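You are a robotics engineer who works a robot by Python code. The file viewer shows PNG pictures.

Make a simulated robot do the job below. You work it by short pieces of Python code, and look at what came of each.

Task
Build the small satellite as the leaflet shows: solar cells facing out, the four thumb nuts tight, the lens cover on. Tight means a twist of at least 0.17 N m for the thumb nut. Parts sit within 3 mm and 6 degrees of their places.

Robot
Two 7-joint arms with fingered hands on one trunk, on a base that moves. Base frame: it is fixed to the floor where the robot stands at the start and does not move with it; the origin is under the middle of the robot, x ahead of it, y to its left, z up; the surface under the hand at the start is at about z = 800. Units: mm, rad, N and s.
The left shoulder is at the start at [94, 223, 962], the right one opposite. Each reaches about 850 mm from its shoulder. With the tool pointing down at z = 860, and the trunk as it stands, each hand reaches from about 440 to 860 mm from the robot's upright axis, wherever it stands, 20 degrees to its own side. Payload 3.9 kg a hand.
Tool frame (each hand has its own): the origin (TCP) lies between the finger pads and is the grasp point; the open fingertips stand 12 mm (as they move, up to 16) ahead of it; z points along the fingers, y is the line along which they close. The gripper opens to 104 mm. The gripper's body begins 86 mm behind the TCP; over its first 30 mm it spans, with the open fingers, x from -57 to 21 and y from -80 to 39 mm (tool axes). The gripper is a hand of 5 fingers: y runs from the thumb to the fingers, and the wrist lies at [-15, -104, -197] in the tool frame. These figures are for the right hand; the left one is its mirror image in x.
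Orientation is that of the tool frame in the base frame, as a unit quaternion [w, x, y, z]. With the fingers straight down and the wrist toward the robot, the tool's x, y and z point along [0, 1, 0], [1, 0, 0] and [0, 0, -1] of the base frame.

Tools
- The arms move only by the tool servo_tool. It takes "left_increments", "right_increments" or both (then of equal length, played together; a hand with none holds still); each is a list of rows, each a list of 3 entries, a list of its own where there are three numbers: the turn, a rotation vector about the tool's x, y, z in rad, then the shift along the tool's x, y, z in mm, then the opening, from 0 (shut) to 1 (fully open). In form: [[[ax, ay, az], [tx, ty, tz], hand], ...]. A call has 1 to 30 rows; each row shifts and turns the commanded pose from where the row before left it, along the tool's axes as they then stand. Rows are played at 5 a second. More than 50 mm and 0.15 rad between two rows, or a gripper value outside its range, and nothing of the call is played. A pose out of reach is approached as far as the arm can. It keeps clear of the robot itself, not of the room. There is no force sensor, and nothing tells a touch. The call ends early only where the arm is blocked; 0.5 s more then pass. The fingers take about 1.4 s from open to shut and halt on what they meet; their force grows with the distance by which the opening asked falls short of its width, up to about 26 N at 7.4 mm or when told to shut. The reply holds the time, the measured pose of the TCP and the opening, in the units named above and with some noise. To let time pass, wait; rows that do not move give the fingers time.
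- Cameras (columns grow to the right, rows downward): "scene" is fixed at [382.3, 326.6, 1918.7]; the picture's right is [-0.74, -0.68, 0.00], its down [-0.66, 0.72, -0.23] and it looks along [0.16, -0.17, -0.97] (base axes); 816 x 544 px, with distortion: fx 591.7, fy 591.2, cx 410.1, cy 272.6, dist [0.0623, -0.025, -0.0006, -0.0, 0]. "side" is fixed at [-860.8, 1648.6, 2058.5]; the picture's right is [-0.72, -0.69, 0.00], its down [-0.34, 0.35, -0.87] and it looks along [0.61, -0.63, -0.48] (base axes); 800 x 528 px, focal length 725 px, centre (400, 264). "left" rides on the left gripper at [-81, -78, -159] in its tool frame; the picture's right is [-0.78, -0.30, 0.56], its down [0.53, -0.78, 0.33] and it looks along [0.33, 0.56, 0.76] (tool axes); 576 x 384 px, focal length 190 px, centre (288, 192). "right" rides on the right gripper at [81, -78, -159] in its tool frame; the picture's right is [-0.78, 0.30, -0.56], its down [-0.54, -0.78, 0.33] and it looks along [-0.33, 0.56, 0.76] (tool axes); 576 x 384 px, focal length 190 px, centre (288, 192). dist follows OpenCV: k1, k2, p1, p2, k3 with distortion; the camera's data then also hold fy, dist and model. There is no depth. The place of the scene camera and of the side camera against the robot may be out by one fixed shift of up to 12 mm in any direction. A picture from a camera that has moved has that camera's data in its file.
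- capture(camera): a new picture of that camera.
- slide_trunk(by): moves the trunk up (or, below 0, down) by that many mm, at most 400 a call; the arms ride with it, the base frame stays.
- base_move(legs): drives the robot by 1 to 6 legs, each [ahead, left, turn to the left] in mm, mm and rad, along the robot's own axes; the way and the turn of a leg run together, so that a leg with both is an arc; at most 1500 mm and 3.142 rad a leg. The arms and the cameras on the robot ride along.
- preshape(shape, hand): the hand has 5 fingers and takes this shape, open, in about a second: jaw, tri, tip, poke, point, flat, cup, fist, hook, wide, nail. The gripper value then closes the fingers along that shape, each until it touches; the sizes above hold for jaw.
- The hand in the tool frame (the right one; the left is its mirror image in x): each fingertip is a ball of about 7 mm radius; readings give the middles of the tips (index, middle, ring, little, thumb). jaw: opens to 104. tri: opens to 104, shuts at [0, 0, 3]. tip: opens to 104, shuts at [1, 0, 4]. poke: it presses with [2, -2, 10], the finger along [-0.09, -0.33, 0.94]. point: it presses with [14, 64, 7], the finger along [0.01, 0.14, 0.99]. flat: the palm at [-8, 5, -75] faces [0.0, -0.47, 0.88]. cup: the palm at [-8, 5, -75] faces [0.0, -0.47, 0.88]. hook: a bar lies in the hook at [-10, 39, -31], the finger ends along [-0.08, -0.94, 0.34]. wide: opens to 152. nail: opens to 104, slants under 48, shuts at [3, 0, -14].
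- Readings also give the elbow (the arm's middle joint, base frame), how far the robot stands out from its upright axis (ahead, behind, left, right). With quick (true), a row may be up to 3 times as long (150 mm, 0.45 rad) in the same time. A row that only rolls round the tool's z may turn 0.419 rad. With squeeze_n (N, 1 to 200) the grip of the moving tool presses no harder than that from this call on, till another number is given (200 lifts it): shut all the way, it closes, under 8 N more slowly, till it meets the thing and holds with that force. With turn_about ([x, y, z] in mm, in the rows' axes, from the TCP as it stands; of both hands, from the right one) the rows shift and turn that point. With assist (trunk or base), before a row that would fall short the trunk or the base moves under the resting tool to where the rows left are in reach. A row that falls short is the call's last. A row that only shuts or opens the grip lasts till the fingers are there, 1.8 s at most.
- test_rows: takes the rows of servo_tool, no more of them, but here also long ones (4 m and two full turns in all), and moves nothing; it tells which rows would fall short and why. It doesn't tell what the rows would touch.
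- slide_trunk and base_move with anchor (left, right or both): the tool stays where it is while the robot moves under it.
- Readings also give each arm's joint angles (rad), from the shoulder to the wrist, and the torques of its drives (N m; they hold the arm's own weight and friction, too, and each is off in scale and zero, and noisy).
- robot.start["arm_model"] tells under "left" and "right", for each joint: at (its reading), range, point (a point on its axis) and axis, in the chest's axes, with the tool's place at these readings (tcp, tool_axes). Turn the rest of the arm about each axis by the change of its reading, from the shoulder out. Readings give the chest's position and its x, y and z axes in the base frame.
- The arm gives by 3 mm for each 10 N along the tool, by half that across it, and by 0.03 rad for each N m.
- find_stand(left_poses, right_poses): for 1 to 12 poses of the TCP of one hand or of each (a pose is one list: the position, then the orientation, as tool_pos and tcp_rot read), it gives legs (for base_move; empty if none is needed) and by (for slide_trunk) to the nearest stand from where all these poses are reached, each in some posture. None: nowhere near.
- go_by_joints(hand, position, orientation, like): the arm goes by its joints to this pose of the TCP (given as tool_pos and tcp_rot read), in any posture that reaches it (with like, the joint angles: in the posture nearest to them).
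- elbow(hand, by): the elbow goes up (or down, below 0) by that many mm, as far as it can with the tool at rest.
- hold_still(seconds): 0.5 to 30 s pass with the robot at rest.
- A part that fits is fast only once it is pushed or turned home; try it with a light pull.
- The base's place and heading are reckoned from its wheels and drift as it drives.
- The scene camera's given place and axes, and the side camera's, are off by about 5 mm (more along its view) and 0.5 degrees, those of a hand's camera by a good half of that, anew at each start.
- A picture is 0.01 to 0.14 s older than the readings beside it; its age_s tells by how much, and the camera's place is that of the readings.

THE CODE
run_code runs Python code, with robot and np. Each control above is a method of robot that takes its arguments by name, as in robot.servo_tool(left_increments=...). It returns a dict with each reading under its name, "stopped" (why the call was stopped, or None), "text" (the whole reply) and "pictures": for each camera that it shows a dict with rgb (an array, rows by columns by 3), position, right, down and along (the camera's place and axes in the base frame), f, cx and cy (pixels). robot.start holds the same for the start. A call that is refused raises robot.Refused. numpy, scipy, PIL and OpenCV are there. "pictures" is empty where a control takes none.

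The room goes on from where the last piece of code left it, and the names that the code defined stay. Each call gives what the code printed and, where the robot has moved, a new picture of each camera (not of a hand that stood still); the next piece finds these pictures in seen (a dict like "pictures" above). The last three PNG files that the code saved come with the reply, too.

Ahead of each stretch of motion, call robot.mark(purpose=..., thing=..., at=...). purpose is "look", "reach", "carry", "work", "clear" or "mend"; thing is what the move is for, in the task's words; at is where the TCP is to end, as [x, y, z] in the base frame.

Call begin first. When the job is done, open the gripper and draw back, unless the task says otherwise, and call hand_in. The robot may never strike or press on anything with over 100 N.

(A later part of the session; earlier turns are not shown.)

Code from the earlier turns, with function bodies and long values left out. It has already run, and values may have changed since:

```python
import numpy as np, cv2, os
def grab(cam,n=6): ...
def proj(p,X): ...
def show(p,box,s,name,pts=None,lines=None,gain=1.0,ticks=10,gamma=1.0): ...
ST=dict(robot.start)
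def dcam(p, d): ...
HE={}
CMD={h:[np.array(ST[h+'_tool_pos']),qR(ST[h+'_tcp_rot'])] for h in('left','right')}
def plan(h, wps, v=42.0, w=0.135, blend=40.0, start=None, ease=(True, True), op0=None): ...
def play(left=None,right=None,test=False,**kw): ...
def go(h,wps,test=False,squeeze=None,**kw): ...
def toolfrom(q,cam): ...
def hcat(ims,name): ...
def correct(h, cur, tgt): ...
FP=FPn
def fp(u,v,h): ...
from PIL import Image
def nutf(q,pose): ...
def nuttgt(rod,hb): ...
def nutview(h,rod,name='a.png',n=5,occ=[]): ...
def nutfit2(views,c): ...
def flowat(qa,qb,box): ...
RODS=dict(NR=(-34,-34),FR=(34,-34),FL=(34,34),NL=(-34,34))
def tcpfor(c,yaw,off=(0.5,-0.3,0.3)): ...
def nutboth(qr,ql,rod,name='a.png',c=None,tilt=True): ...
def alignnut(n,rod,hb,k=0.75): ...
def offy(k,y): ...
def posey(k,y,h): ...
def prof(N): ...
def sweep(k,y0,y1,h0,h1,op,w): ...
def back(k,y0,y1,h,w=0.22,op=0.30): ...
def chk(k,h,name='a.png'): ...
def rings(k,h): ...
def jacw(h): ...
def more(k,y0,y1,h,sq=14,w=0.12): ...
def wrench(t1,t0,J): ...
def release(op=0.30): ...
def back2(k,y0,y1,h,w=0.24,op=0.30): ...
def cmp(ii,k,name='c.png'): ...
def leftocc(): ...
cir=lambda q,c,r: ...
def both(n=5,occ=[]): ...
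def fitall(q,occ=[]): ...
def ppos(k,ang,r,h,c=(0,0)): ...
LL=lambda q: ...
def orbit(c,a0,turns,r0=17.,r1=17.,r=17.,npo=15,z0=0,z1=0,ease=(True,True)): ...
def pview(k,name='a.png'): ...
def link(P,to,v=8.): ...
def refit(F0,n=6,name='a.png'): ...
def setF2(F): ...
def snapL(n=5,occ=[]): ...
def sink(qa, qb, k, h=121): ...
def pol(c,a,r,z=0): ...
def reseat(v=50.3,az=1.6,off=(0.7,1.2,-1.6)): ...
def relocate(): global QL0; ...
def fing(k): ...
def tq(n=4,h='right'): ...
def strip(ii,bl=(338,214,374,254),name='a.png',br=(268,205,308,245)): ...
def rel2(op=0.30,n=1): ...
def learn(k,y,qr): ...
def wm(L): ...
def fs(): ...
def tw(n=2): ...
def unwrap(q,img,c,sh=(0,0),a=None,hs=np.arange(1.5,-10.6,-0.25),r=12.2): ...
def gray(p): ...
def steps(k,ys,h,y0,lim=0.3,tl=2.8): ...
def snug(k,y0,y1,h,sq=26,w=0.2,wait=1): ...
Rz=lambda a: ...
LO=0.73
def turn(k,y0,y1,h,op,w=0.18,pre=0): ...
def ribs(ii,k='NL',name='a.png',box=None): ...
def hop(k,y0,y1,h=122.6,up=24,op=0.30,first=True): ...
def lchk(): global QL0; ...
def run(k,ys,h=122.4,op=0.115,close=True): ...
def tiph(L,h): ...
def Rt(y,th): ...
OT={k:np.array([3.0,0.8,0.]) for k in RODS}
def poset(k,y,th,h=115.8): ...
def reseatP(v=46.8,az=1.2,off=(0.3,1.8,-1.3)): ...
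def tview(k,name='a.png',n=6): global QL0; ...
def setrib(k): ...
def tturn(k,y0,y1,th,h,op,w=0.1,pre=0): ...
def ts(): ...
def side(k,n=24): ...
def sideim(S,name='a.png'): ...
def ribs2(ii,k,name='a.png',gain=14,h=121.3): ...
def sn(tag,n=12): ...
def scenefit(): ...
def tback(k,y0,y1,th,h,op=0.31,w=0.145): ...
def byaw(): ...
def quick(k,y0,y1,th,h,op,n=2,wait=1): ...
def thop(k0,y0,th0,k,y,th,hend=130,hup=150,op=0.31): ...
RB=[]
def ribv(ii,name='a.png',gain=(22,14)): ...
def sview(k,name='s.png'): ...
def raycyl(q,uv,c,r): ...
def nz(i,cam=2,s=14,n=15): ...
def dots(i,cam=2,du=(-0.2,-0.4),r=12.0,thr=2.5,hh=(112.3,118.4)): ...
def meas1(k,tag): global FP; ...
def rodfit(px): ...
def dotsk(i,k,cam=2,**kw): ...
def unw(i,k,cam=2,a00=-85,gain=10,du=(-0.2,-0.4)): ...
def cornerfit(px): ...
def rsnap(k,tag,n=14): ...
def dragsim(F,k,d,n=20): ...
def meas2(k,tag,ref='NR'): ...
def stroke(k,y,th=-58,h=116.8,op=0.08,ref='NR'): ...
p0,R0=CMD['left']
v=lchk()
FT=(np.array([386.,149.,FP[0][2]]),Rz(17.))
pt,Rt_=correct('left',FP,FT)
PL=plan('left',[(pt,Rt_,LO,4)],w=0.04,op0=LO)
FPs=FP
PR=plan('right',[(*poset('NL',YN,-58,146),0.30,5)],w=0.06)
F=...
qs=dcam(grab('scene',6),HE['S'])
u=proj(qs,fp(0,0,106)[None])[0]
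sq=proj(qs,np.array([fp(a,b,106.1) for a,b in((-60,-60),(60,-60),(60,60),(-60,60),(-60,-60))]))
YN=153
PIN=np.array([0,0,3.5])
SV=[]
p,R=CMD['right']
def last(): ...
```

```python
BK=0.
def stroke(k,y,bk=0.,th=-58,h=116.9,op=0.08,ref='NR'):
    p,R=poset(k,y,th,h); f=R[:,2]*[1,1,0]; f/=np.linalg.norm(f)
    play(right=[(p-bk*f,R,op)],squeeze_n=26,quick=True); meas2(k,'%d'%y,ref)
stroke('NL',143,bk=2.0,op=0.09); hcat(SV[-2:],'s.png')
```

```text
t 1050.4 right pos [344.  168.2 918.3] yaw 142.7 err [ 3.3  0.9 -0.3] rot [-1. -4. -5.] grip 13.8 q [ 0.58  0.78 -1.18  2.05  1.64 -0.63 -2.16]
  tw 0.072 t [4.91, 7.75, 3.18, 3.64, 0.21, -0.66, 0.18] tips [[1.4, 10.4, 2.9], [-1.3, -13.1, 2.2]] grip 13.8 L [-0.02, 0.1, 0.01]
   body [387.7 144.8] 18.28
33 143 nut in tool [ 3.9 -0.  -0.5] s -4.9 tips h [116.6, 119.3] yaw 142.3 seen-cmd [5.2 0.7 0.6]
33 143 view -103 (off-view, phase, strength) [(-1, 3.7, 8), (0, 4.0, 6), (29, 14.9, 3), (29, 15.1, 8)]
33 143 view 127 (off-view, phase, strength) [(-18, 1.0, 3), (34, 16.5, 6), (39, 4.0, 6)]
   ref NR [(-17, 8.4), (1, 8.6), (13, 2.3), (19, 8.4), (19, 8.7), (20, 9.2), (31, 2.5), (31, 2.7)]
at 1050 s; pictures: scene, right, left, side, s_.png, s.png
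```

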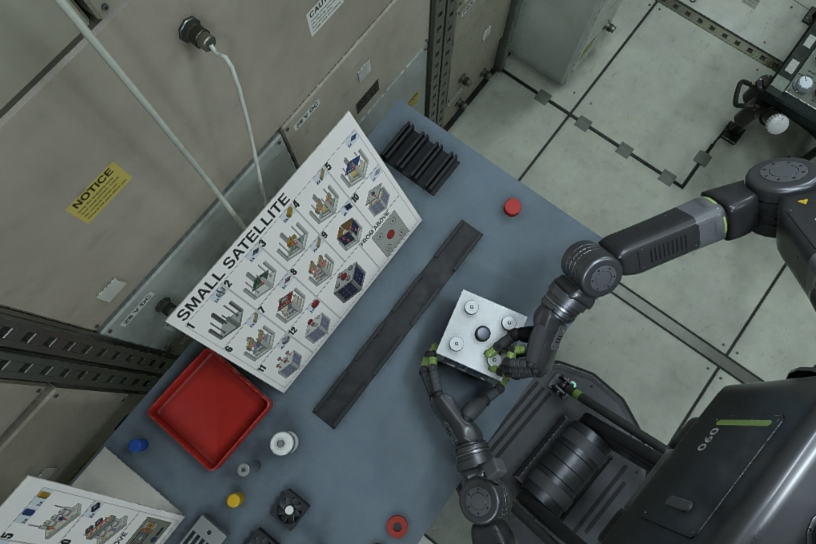

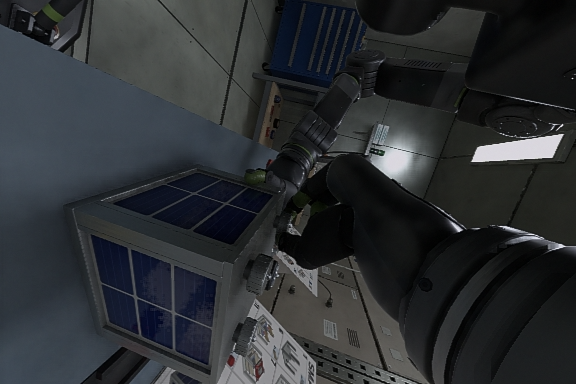

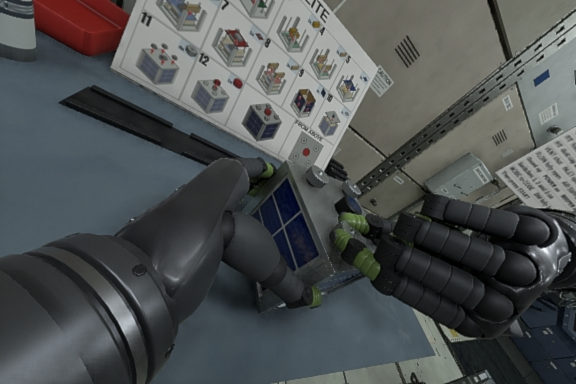

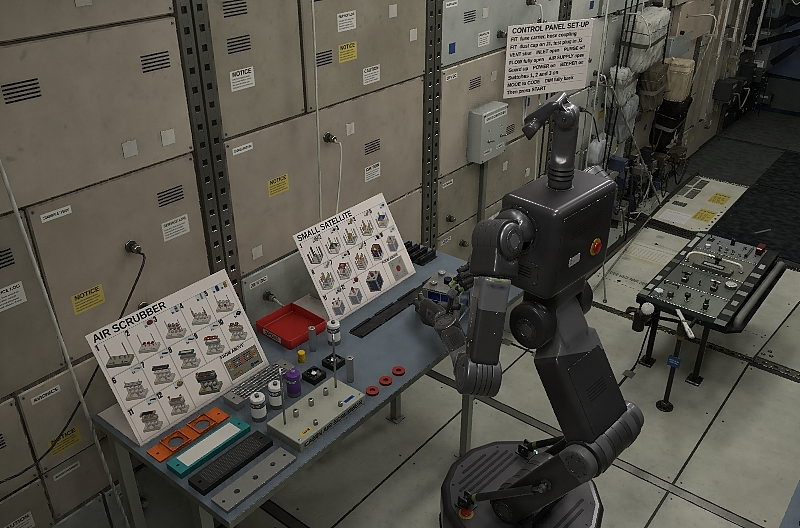

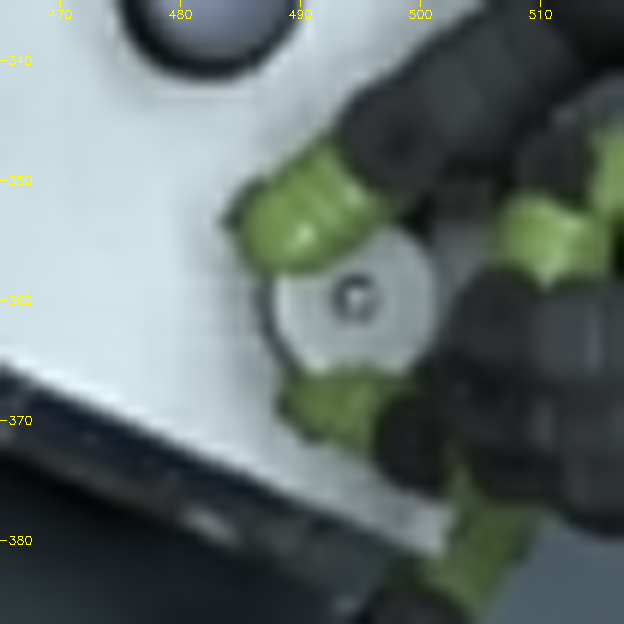

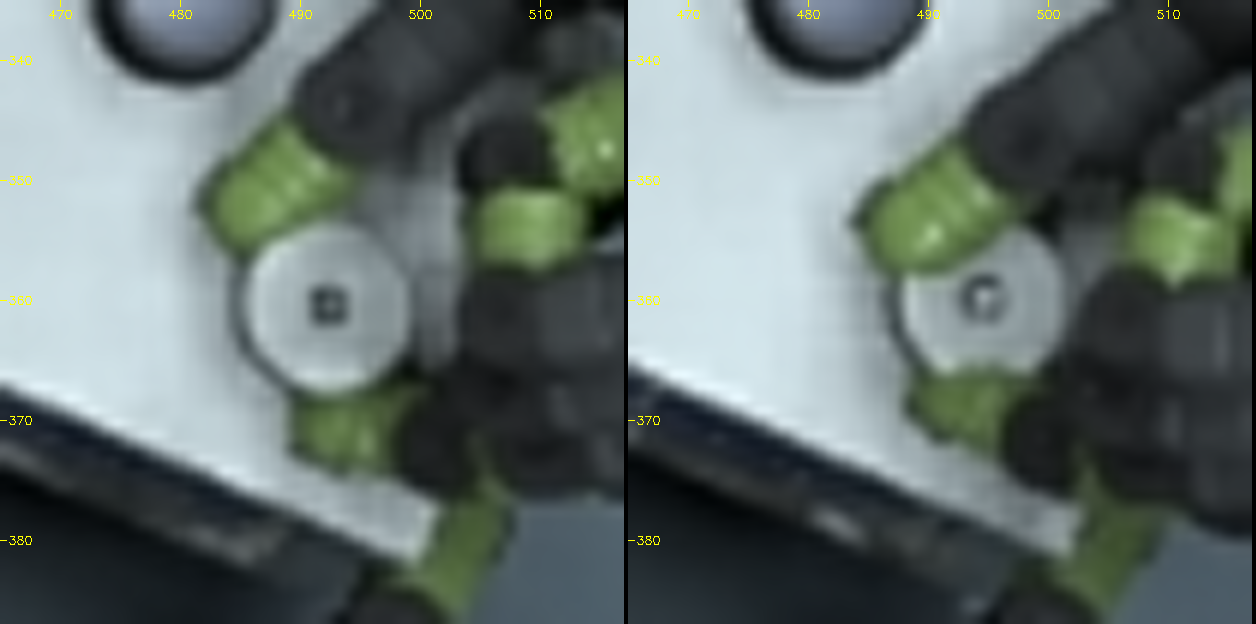

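```python
ims=[]
for i in(31,32,33):
    k,tag,qr,ql,F,st=RB[i]; c=F[0]+F[1]@[RODS[k][0]-0.5,RODS[k][1]-0.4,116.4]; p,R=toolfrom(qr,'R'); T=np.array(st['right_fingertips']); col=[]
    ring=lambda h:c+np.c_[12*np.cos(np.linspace(0,6.3,40)),12*np.sin(np.linspace(0,6.3,40)),np.full(40,h)]
    for q,g,r_ in((ql,1.6,30),(qr,2.8,30)):
        u=proj(q,c[None])[0]; col.append(show(q,np.r_[u-r_,u+r_].astype(int),10,None,gain=g,lines=[cir(q,p+R@T[j],7) for j in(0,4)]+[proj(q,ring(h)) for h in(5,-5)])[:600,:600])
    ims.append(np.vstack(col))
hcat(ims,'a.png')
```

```text
at 1050 s; pictures: a.png
```

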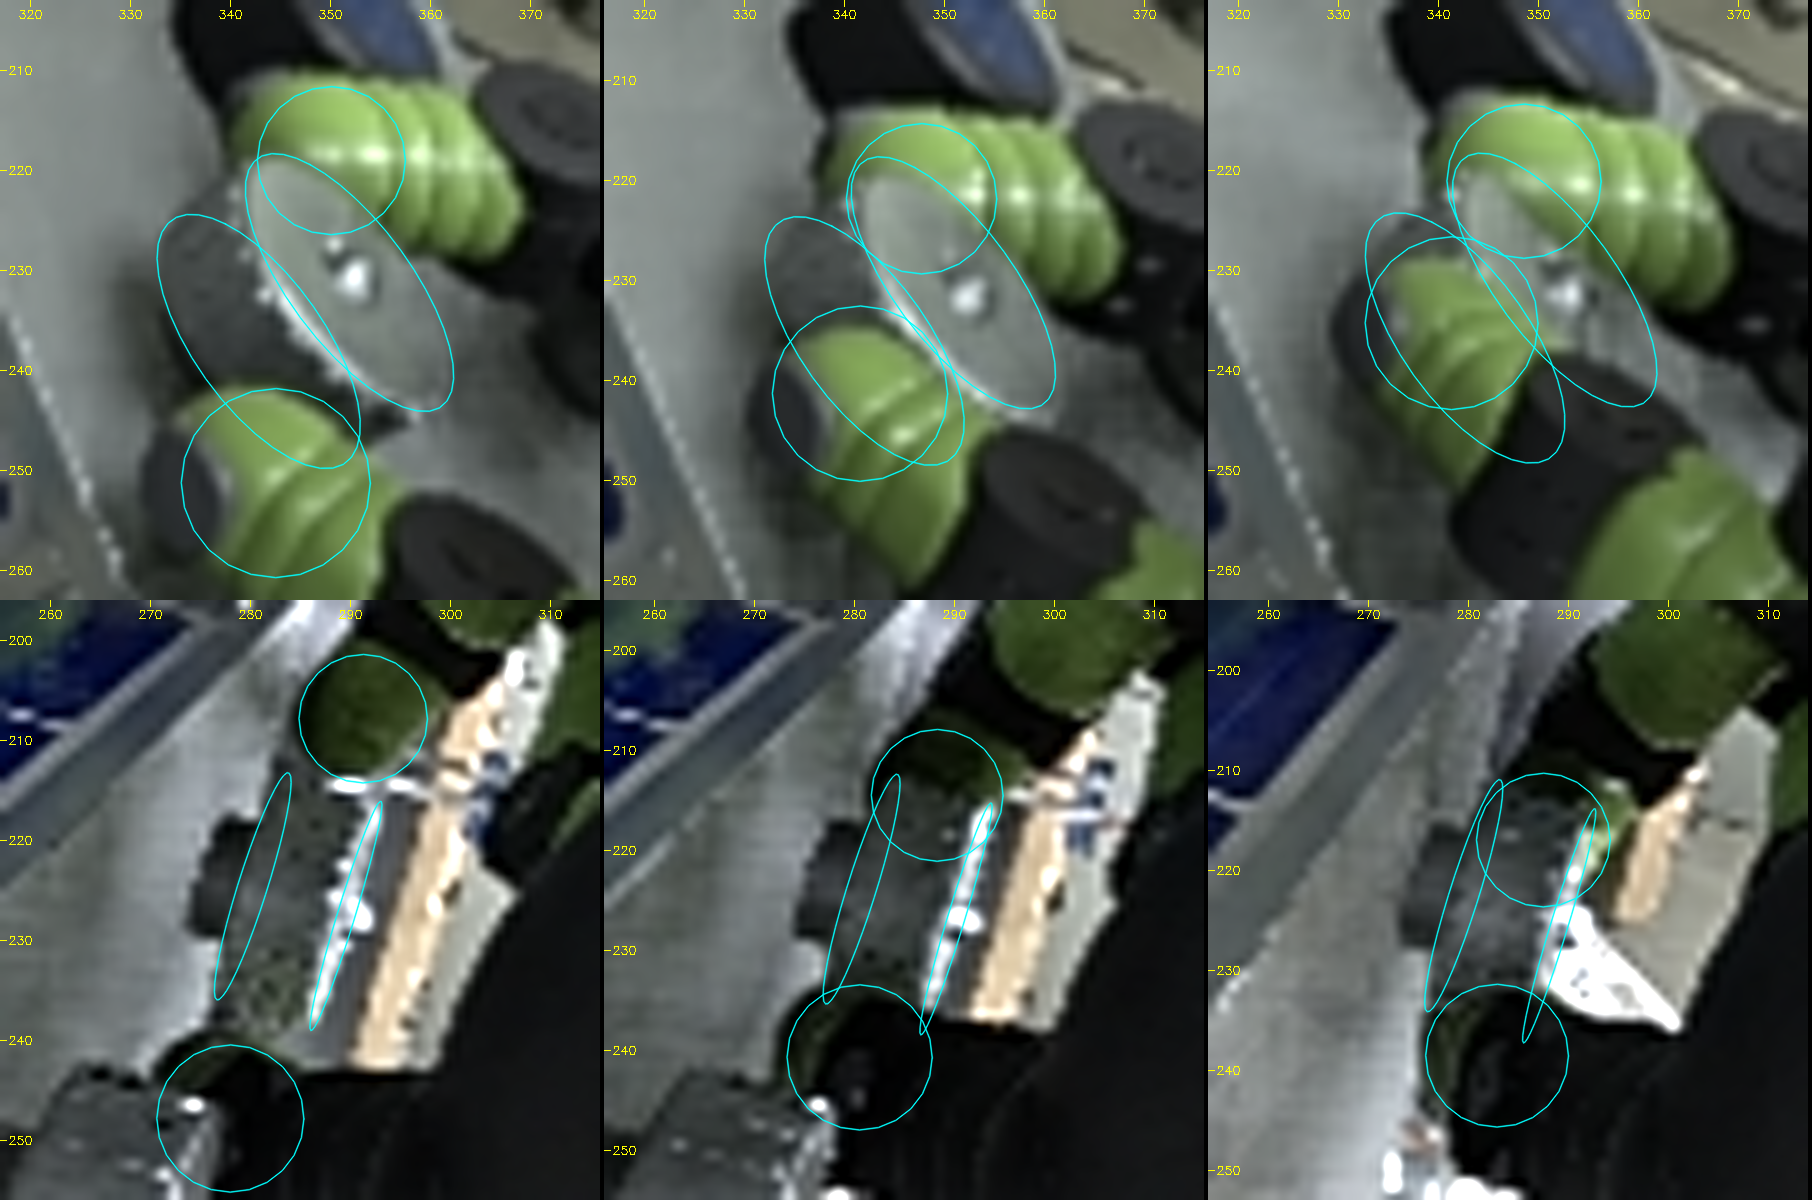

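```python
def regrip(k,y0,y1,s=1.3,op=0.29,th=-58,h=116.7):
    global PIN
    p,R=CMD['right']; play(right=[(p,R,op)],squeeze_n=26)
    F,a=byaw(); setF2((F[0]+[0.08,0.2,0],F[1])); F,a=byaw(); setF2((F[0]+[0.08,0.2,0],F[1]))
    PIN=np.array([0,0,3.1+(s-0.27)/0.85]); P=tback(k,y0,y1,th,h,op=op)[1:]; play(right=P,squeeze_n=26); meas2(k,'o%d'%y1)
OT['NL']=np.array([3.4,-0.9,0.]); SV=[]
regrip('NL',143,154); lchk()
```

```text
t 1052.4 right pos [341.4 165.4 916.1] yaw 142.5 err [ 0.7 -1.9 -2.5] rot [-3. -2. -8.] grip 26.3 q [ 0.58  0.78 -1.19  2.05  1.64 -0.63 -2.16]
   body [387.3 144.3] 17.72
   body [387.3 144.3] 17.75
t 1053.5 right pos [342.2 163.1 917.9] yaw 153.7 err [ 2.6 -1.  -0.9] rot [ 1. -5. -5.] grip 26.2 q [ 0.62  0.74 -1.15  1.94  1.86 -0.85 -2.41]
  tw 0.238 t [8.45, 3.19, 7.3, 5.32, 0.72, 0.25, 0.1] tips [[-0.3, 21.6, 5.2], [0.5, -22.8, 2.2]] grip 26.2 L [0.07, -0.15, 0.13]
   body [387.4 144.4] 17.65
34 o154 nut in tool [0.3 0.4 4.4] s 1.3 tips h [116.2, 117.5] yaw 153.2 seen-cmd [ 3.4 -1.4 -0.1]
34 o154 view -93 (off-view, phase, strength) [(-29, 4.4, 10), (-29, 4.6, 3), (7, 4.5, 3), (19, 16.2, 9), (19, 16.3, 9), (37, 16.4, 10), (37, 16.6, 9)]
34 o154 view 127 (off-view, phase, strength) [(-42, 13.1, 3), (-40, 14.8, 9), (-40, 15.7, 5), (-12, 7.1, 3), (15, 16.7, 3), (24, 7.0, 4), (34, 17.1, 4), (43, 8.0, 5)]
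   ref NR [(5, 9.8), (16, 3.6), (35, 3.7), (35, 4.0), (35, 4.2)]
camfit L edges 92 0.07 holes 0 moved [ 0.47 -0.07 -0.03]
left seen [373.  191.2 869. ] yaw 18.92 minus cmd [ 1.1 -0.  -2.1] [ 0.6 -7.1  8. ]
left tips [[65.6, 50.7, 76.9], [65.2, 52.2, 59.1], [-66.0, 48.4, 69.0]] 116.7
at 1054 s; pictures: scene, right, side, s_.png
```

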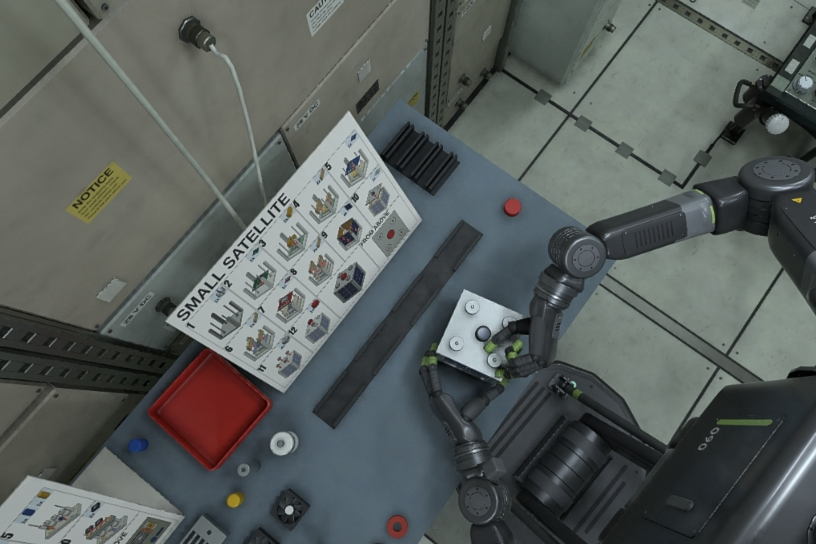

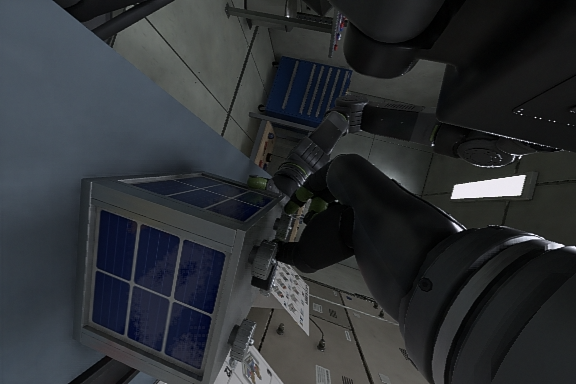

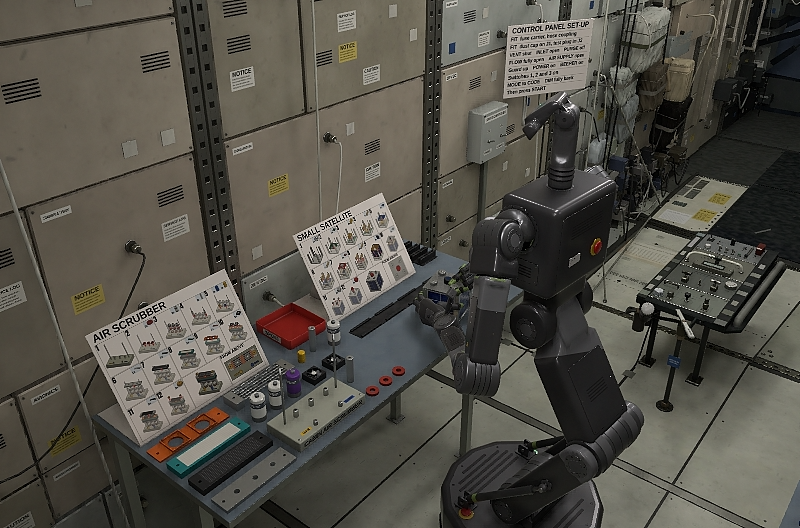

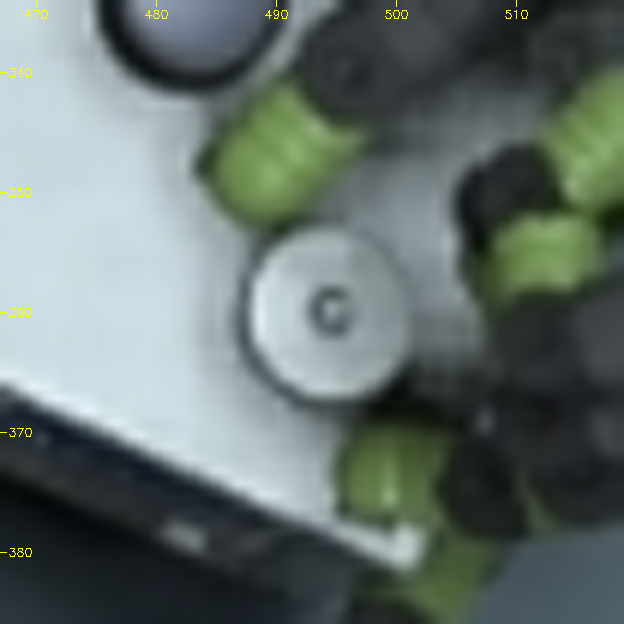

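```python
p,R=CMD['right']; play(right=[(p,R,0.10),(p,R,0.10)],squeeze_n=26); meas2('NL','c154')
if -1.5<last()<2.2: stroke('NL',143,h=116.7,op=0.09)
hcat(SV[-3:],'s.png')
```

```text
t 1055.1 right pos [338.2 158.  916.4] yaw 153.8 err [-1.4 -6.1 -2.4] rot [ 1. -1. -4.] grip 11.0 q [ 0.61  0.76 -1.14  1.95  1.87 -0.85 -2.42]
  tw 0.278 t [8.91, -1.68, 9.19, 5.13, 0.59, 2.08, -0.17] tips [[2.3, 6.6, 2.9], [0.8, -9.6, 1.0]] grip 11.0 L [-0.07, -2.11, -0.05]
   body [389.1 149.7] 16.54
35 c154 nut in tool [-7.9  0.6 14.1] s 13.8 tips h [113.7, 116.0] yaw 153.3 seen-cmd [ 0.1 -6.5 -1.8]
35 c154 view -94 (off-view, phase, strength) []
35 c154 view 127 (off-view, phase, strength) [(-39, 17.2, 8), (-21, 17.4, 6)]
   ref NR [(-32, 9.5), (3, 9.1), (3, 9.3), (4, 9.4), (15, 2.8), (15, 3.0), (22, 9.6), (34, 3.3), (34, 3.5), (34, 3.7)]
at 1055 s; pictures: scene, right, left, side, s_.png, s.png
```

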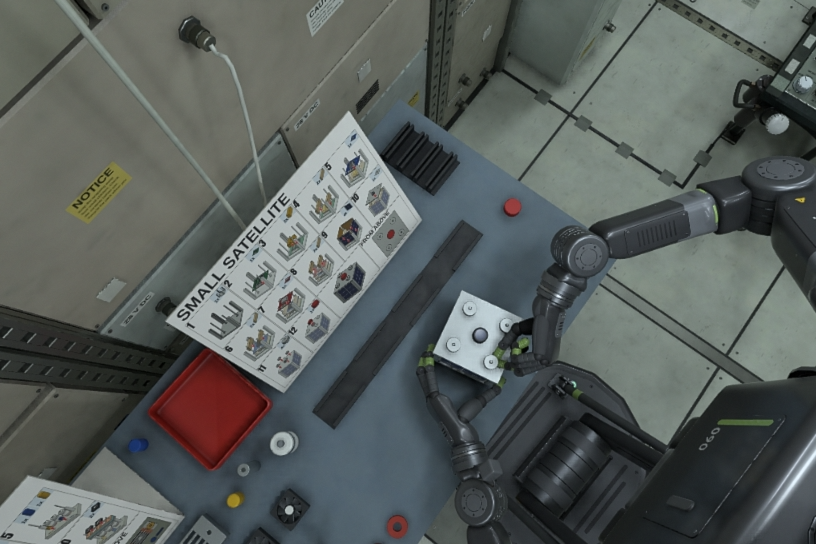

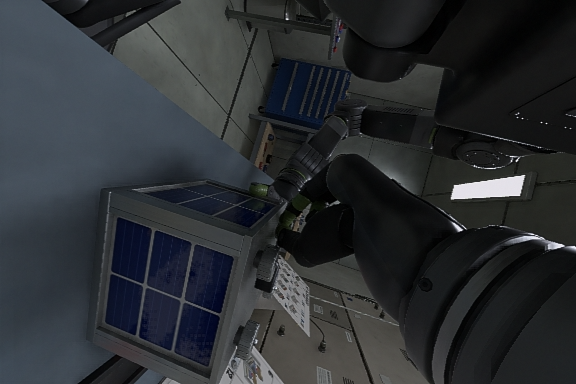

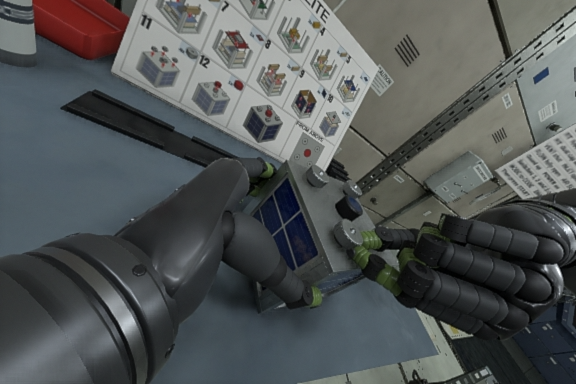

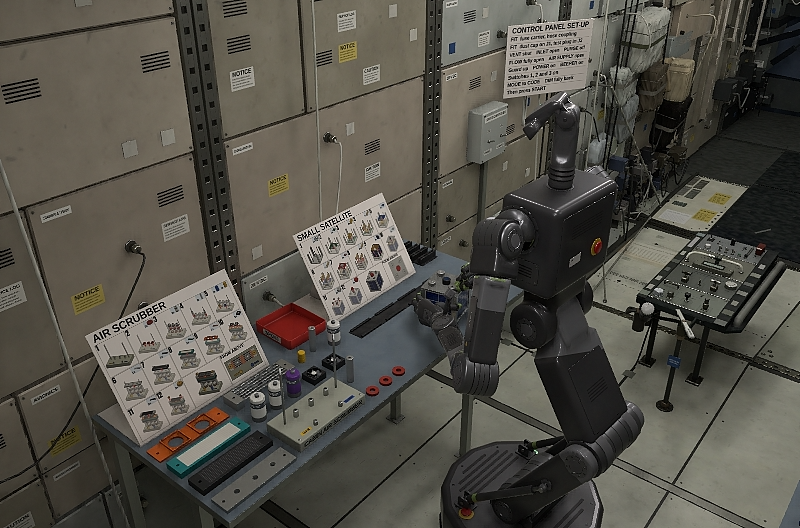

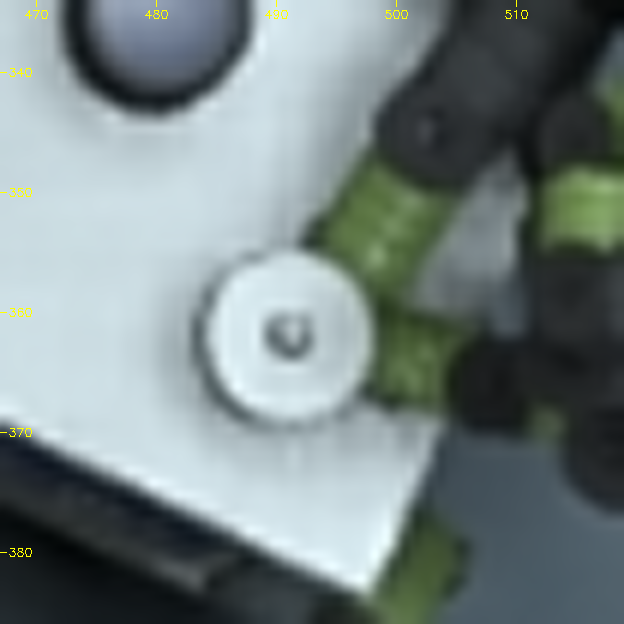

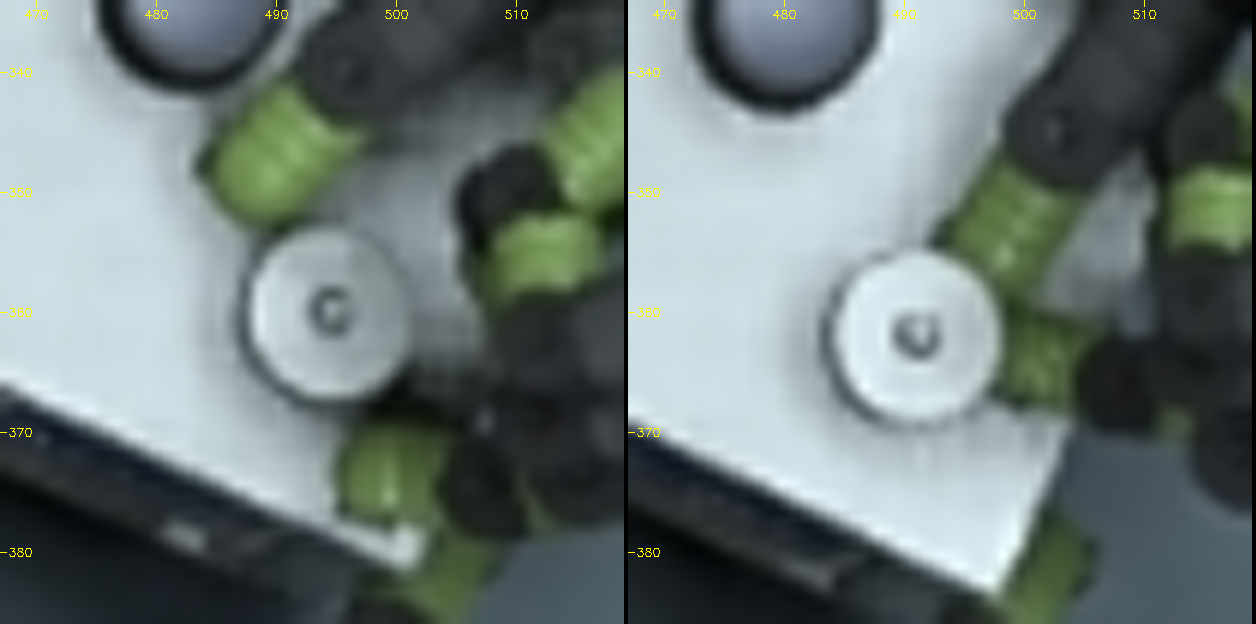

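```python
OT['NL']=np.array([3.3,-0.9,0.]); SV=[]
def regrip(k,y0,y1,s=0.65,op=0.28,th=-58,h=116.9,ref='NR'):
    global PIN
    p,R=CMD['right']; play(right=[(p,R,op)],squeeze_n=26)
    F,a=byaw(); setF2((F[0]+[0.08,0.2,0],F[1])); F,a=byaw(); setF2((F[0]+[0.08,0.2,0],F[1]))
    PIN=np.array([0,0,3.1+(s-0.27)/0.85]); P=tback(k,y0,y1,th,h,op=op)[1:]; play(right=P,squeeze_n=26); meas2(k,'o%d'%y1,ref)
regrip('NL',154,166); lchk()
```

```text
t 1056.6 right pos [340.4 157.7 916.5] yaw 153.9 err [ 0.8 -6.4 -2.3] rot [-6. -0. -2.] grip 25.2 q [ 0.62  0.75 -1.15  1.95  1.86 -0.86 -2.41]
   body [388.9 150. ] 16.30
   body [388.9 150. ] 16.31
t 1057.6 right pos [342.  162.1 916. ] yaw 165.8 err [-0.8 -9.2 -2.6] rot [-7.  3. -4.] grip 26.9 q [ 0.69  0.66 -1.14  1.8   1.97 -1.1  -2.56]
  tw 0.244 t [11.39, -5.86, 10.38, 4.97, 1.14, 2.68, -0.34] tips [[2.3, 9.3, 0.4], [-0.6, -23.1, 3.8]] grip 26.9 L [0.02, -2.43, -0.06]
   body [388.4 151.8] 15.56
36 o166 nut in tool [-6.8  0.3 10.7] s 10.3 tips h [114.2, 114.9] yaw 165.3 seen-cmd [ 0.5 -8.6 -2.4]
36 o166 view -82 (off-view, phase, strength) [(-20, 8.1, 9), (-5, 5.5, 6), (4, 14.7, 7), (7, 17.5, 8), (16, 8.6, 5), (24, 16.7, 8), (34, 8.9, 5)]
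36 o166 view 126 (off-view, phase, strength) [(-41, 16.2, 4), (-38, 0.6, 5), (-9, 11.9, 3), (-9, 12.0, 3), (7, 9.5, 4), (9, 11.6, 4), (42, 8.4, 4)]
   ref NR [(-32, 10.7), (-32, 10.8), (-15, 10.1), (-15, 10.2), (-3, 3.7), (-3, 3.8), (3, 9.5), (3, 9.5), (15, 3.9), (15, 3.9), (15, 3.9), (33, 3.7)]
camfit L edges 100 0.07 holes 0 moved [ 0.92 -2.49 -0.1 ]
left seen [375.3 195.  869. ] yaw 18.37 minus cmd [ 3.4  3.8 -2.1] [ 2.3 -3.9 -1.7]
left tips [[65.2, 49.9, 75.5], [64.7, 50.9, 57.6], [-66.1, 46.4, 68.5]] 117.3
at 1058 s; pictures: scene, right, side, s_.png
```

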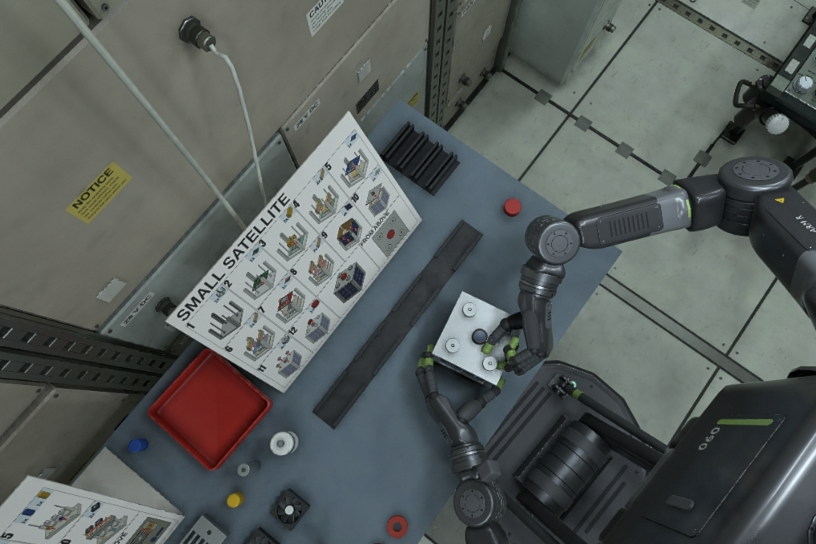

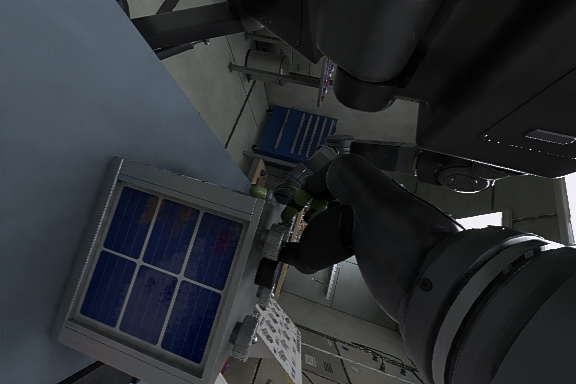

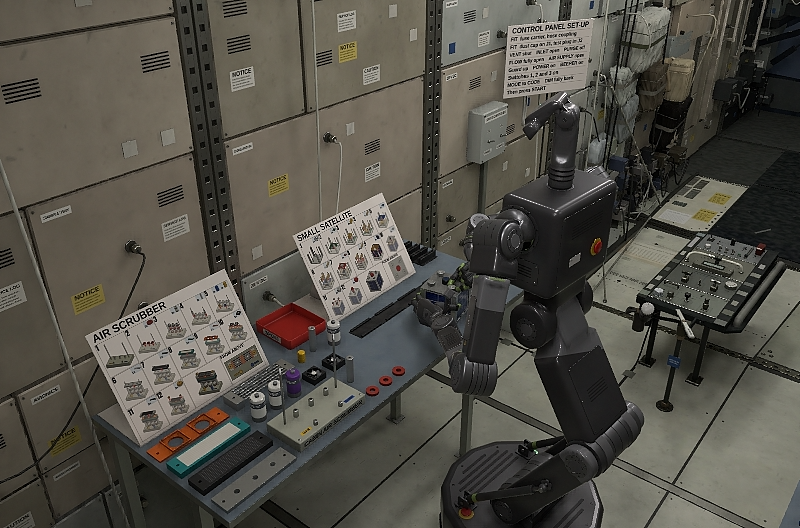

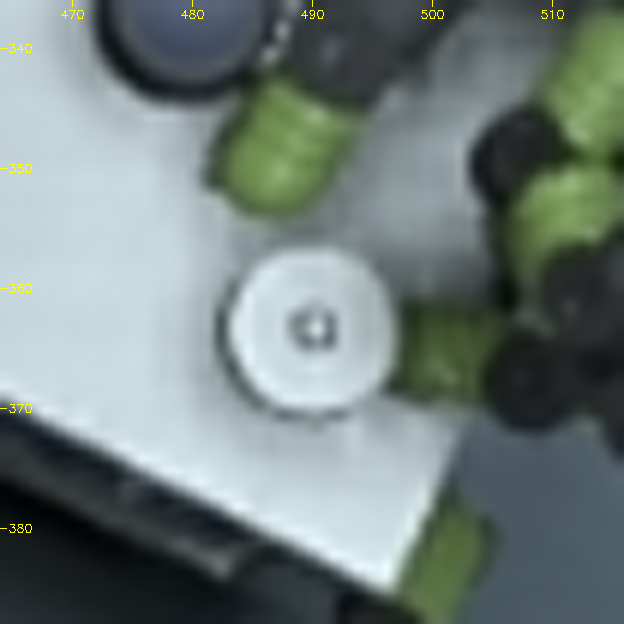

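```python
ims=[]
for i in(35,36):
    k,tag,qr,ql,F,st=RB[i]; c=F[0]+F[1]@[RODS[k][0]-0.5,RODS[k][1]-0.4,116.4]; p,R=toolfrom(qr,'R'); T=np.array(st['right_fingertips']); col=[]
    ring=lambda h:c+np.c_[12*np.cos(np.linspace(0,6.3,40)),12*np.sin(np.linspace(0,6.3,40)),np.full(40,h)]
    for q,g,r_ in((ql,1.6,34),(qr,3.0,34)):
        u=proj(q,c[None])[0]+([8,4] if q is ql else [0,0]); col.append(show(q,np.r_[u-r_,u+r_].astype(int),10,None,gain=g)[:680,:680])
    ims.append(np.vstack(col)); print(((p+R@T[0]-c)@R).round(1),(p+R@T[0]-c).round(1))
hcat(ims,'a.png')
```

```text
[ 10.3   6.1 -11.2] [-12.2 -10.6  -2.7]
[  9.2   9.  -10.3] [-12.2 -10.9  -2.2]
at 1058 s; pictures: a.png
```

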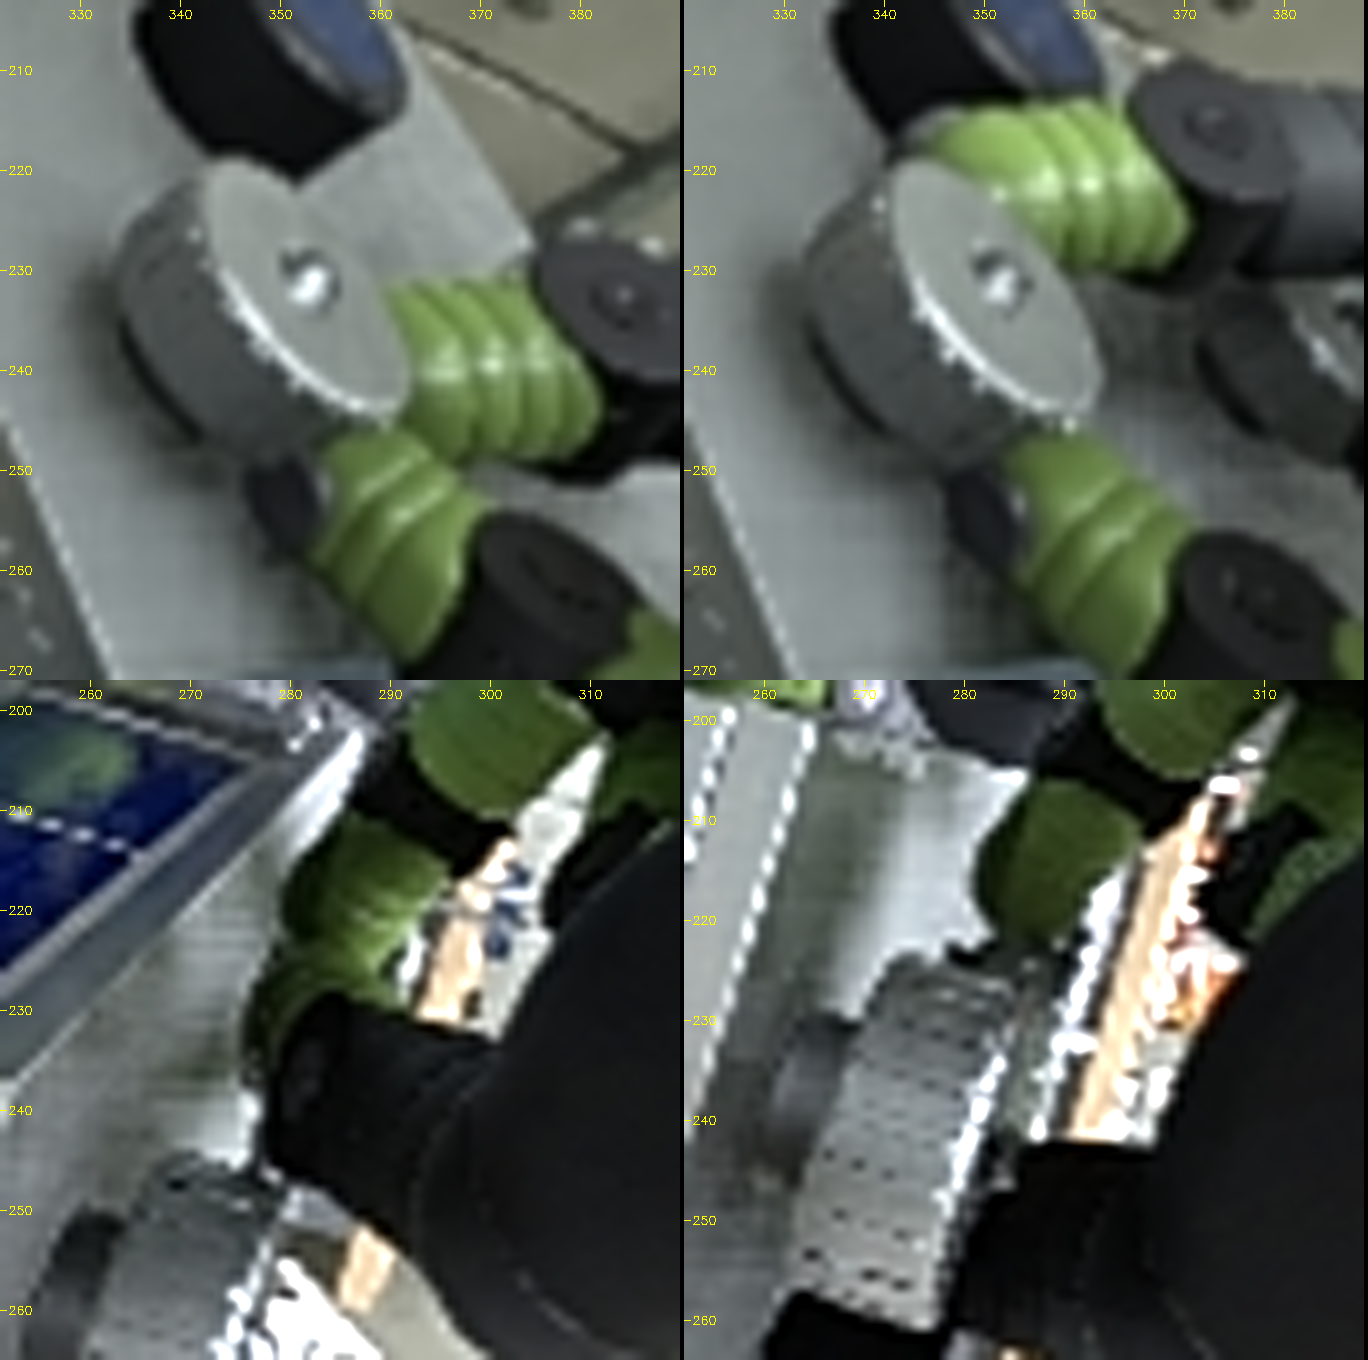

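```python
robot.mark(purpose='mend',thing='thumb nut',at=poset('NL',165,-58,117)[0].round().tolist())
p,R=CMD['right']; f=R[:,2]*[1,1,0]; f/=np.linalg.norm(f)
play(right=plan('right',[(p-17*f,R,0.28,8)]),squeeze_n=26); ts()
F,a=byaw(); setF2((F[0]+[0.08,0.2,0],F[1])); F,a=byaw(); setF2((F[0]+[0.08,0.2,0],F[1]))
if ST['right_fingertips'][0][1]>19.5:
    OT['NL']=np.array([2.8,-1.8,-0.2]); play(right=plan('right',[(*poset('NL',165,-56,117.0),0.28,6)]),squeeze_n=26)
SV=[]; meas2('NL','o165'); lchk()
```

```text
t 1059.6 right pos [340.6 155.8 917.5] yaw 165.4 err [ 2.   1.  -1.1] rot [ -1.  -5. -10.] grip 29.4 q [ 0.67  0.69 -1.13  1.82  1.98 -1.1  -2.58]
  tw 0.216 t [8.42, 4.03, 7.65, 5.06, 1.06, 0.17, 0.04] tips [[1.4, 21.3, 4.0], [-0.4, -22.9, 3.0]] grip 29.4 L [0.07, -1.05, 0.12]
   body [387.3 148.6] 16.80
   body [387.3 148.6] 16.80
t 1060.8 right pos [342.4 168.1 917.7] yaw 164.5 err [ 1.  -2.4 -1.3] rot [ 1. -6. -8.] grip 30.1 q [ 0.72  0.66 -1.17  1.82  1.94 -1.06 -2.5 ]
  tw 0.187 t [9.46, 1.35, 7.45, 4.45, 0.65, 0.67, -0.01] tips [[1.4, 21.3, 4.0], [0.1, -21.2, 2.9]] grip 30.1 L [0.09, -1.25, 0.09]
   body [387.4 148.2] 16.97
37 o165 nut in tool [ 1.1 -0.2  3.6] s 0.1 tips h [115.6, 117.7] yaw 163.9 seen-cmd [ 2.3 -2.2  0.1]
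37 o165 view -82 (off-view, phase, strength) [(-31, 13.5, 7), (-8, 0.9, 5), (-1, 7.6, 5), (16, 7.0, 4), (23, 13.3, 3), (34, 6.8, 8)]
37 o165 view 127 (off-view, phase, strength) [(-32, 6.0, 4), (-15, 5.1, 3), (14, 16.5, 4), (42, 8.4, 3)]
   ref NR [(-32, 7.9), (-14, 8.1), (16, 1.7), (16, 1.7), (16, 1.8), (34, 1.5), (35, 2.6), (35, 2.6)]
camfit L edges 100 0.08 holes 0 moved [0.2  1.24 0.06]
left seen [373.2 195.2 869.1] yaw 18.84 minus cmd [ 1.3  3.9 -2. ] [  1.4 -10.2   6.6]
left tips [[64.1, 51.1, 76.8], [64.8, 52.6, 59.1], [-67.1, 47.1, 69.2]] 116.7
at 1061 s; pictures: scene, right, side, s_.png
```

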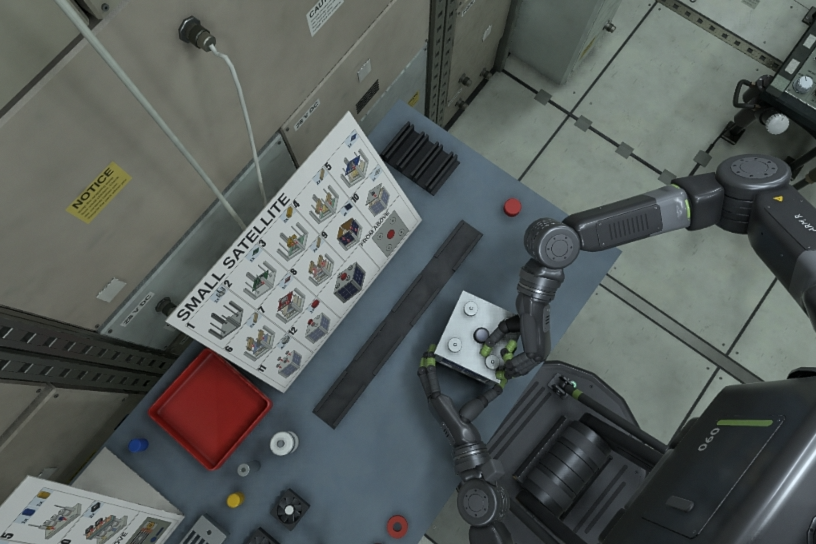

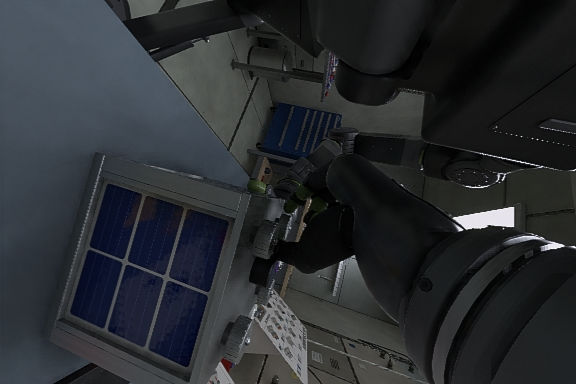

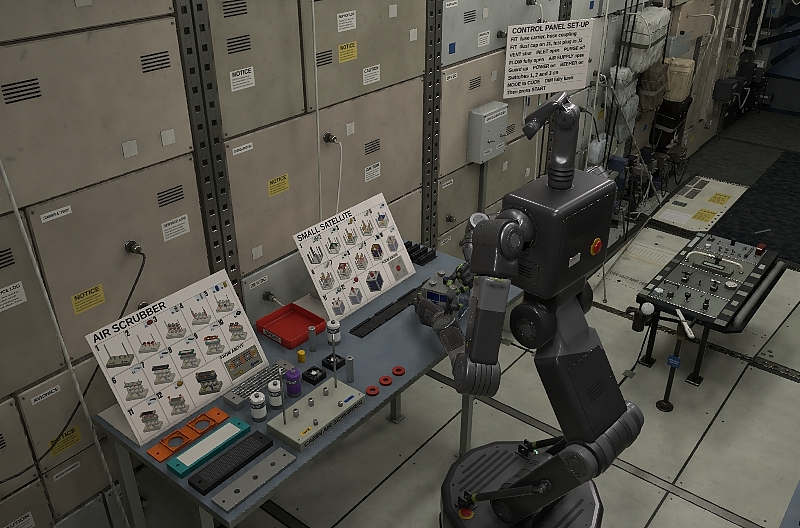

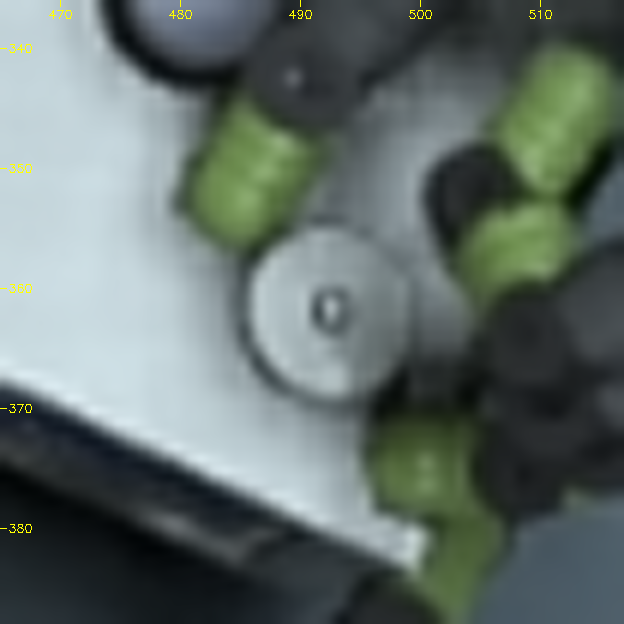

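```python
robot.mark(purpose='work',thing='thumb nut',at=poset('NL',130,-56,117)[0].round().tolist())
p,R=CMD['right']
play(right=[(p,R,0.07),(p,R,0.07)],squeeze_n=8); meas2('NL','c8')
for sq in(16,26):
    if not -1.8<last()<2.5: break
    play(right=[(p,R,0.07)]*2,squeeze_n=sq); meas2('NL','c%d'%sq)
hcat(SV[-3:],'s.png')
```

```text
t 1062.4 right pos [342.8 169.5 918.2] yaw 164.7 err [ 1.4 -1.  -0.8] rot [ 3. -6. -5.] grip 10.7 q [ 0.72  0.66 -1.17  1.82  1.95 -1.06 -2.5 ]
  tw 0.177 t [7.75, 3.39, 5.15, 3.08, 0.21, -0.04, 0.15] tips [[1.1, 10.7, 4.1], [-1.9, -13.8, 3.0]] grip 10.7 L [0.04, -0.9, 0.09]
   body [387.5 147.2] 16.96
38 c8 nut in tool [ 4.  -0.6  2.8] s -2.2 tips h [117.9, 121.2] yaw 164.2 seen-cmd [ 2.7 -0.9  2. ]
38 c8 view -82 (off-view, phase, strength) [(-3, 6.1, 4), (-3, 6.5, 3), (5, 14.7, 4), (9, 0.0, 11), (27, 0.0, 5), (31, 4.7, 3), (39, 12.0, 6), (44, 17.6, 8)]
38 c8 view 127 (off-view, phase, strength) [(-35, 3.9, 7), (-2, 0.8, 4)]
   ref NR [(-31, 9.5), (-31, 9.8), (-13, 9.3), (-13, 9.5), (-13, 9.6), (16, 2.7), (16, 2.8), (35, 3.4), (35, 3.4), (35, 3.4)]
at 1062 s; pictures: scene, right, side, s_.png, s.png
```

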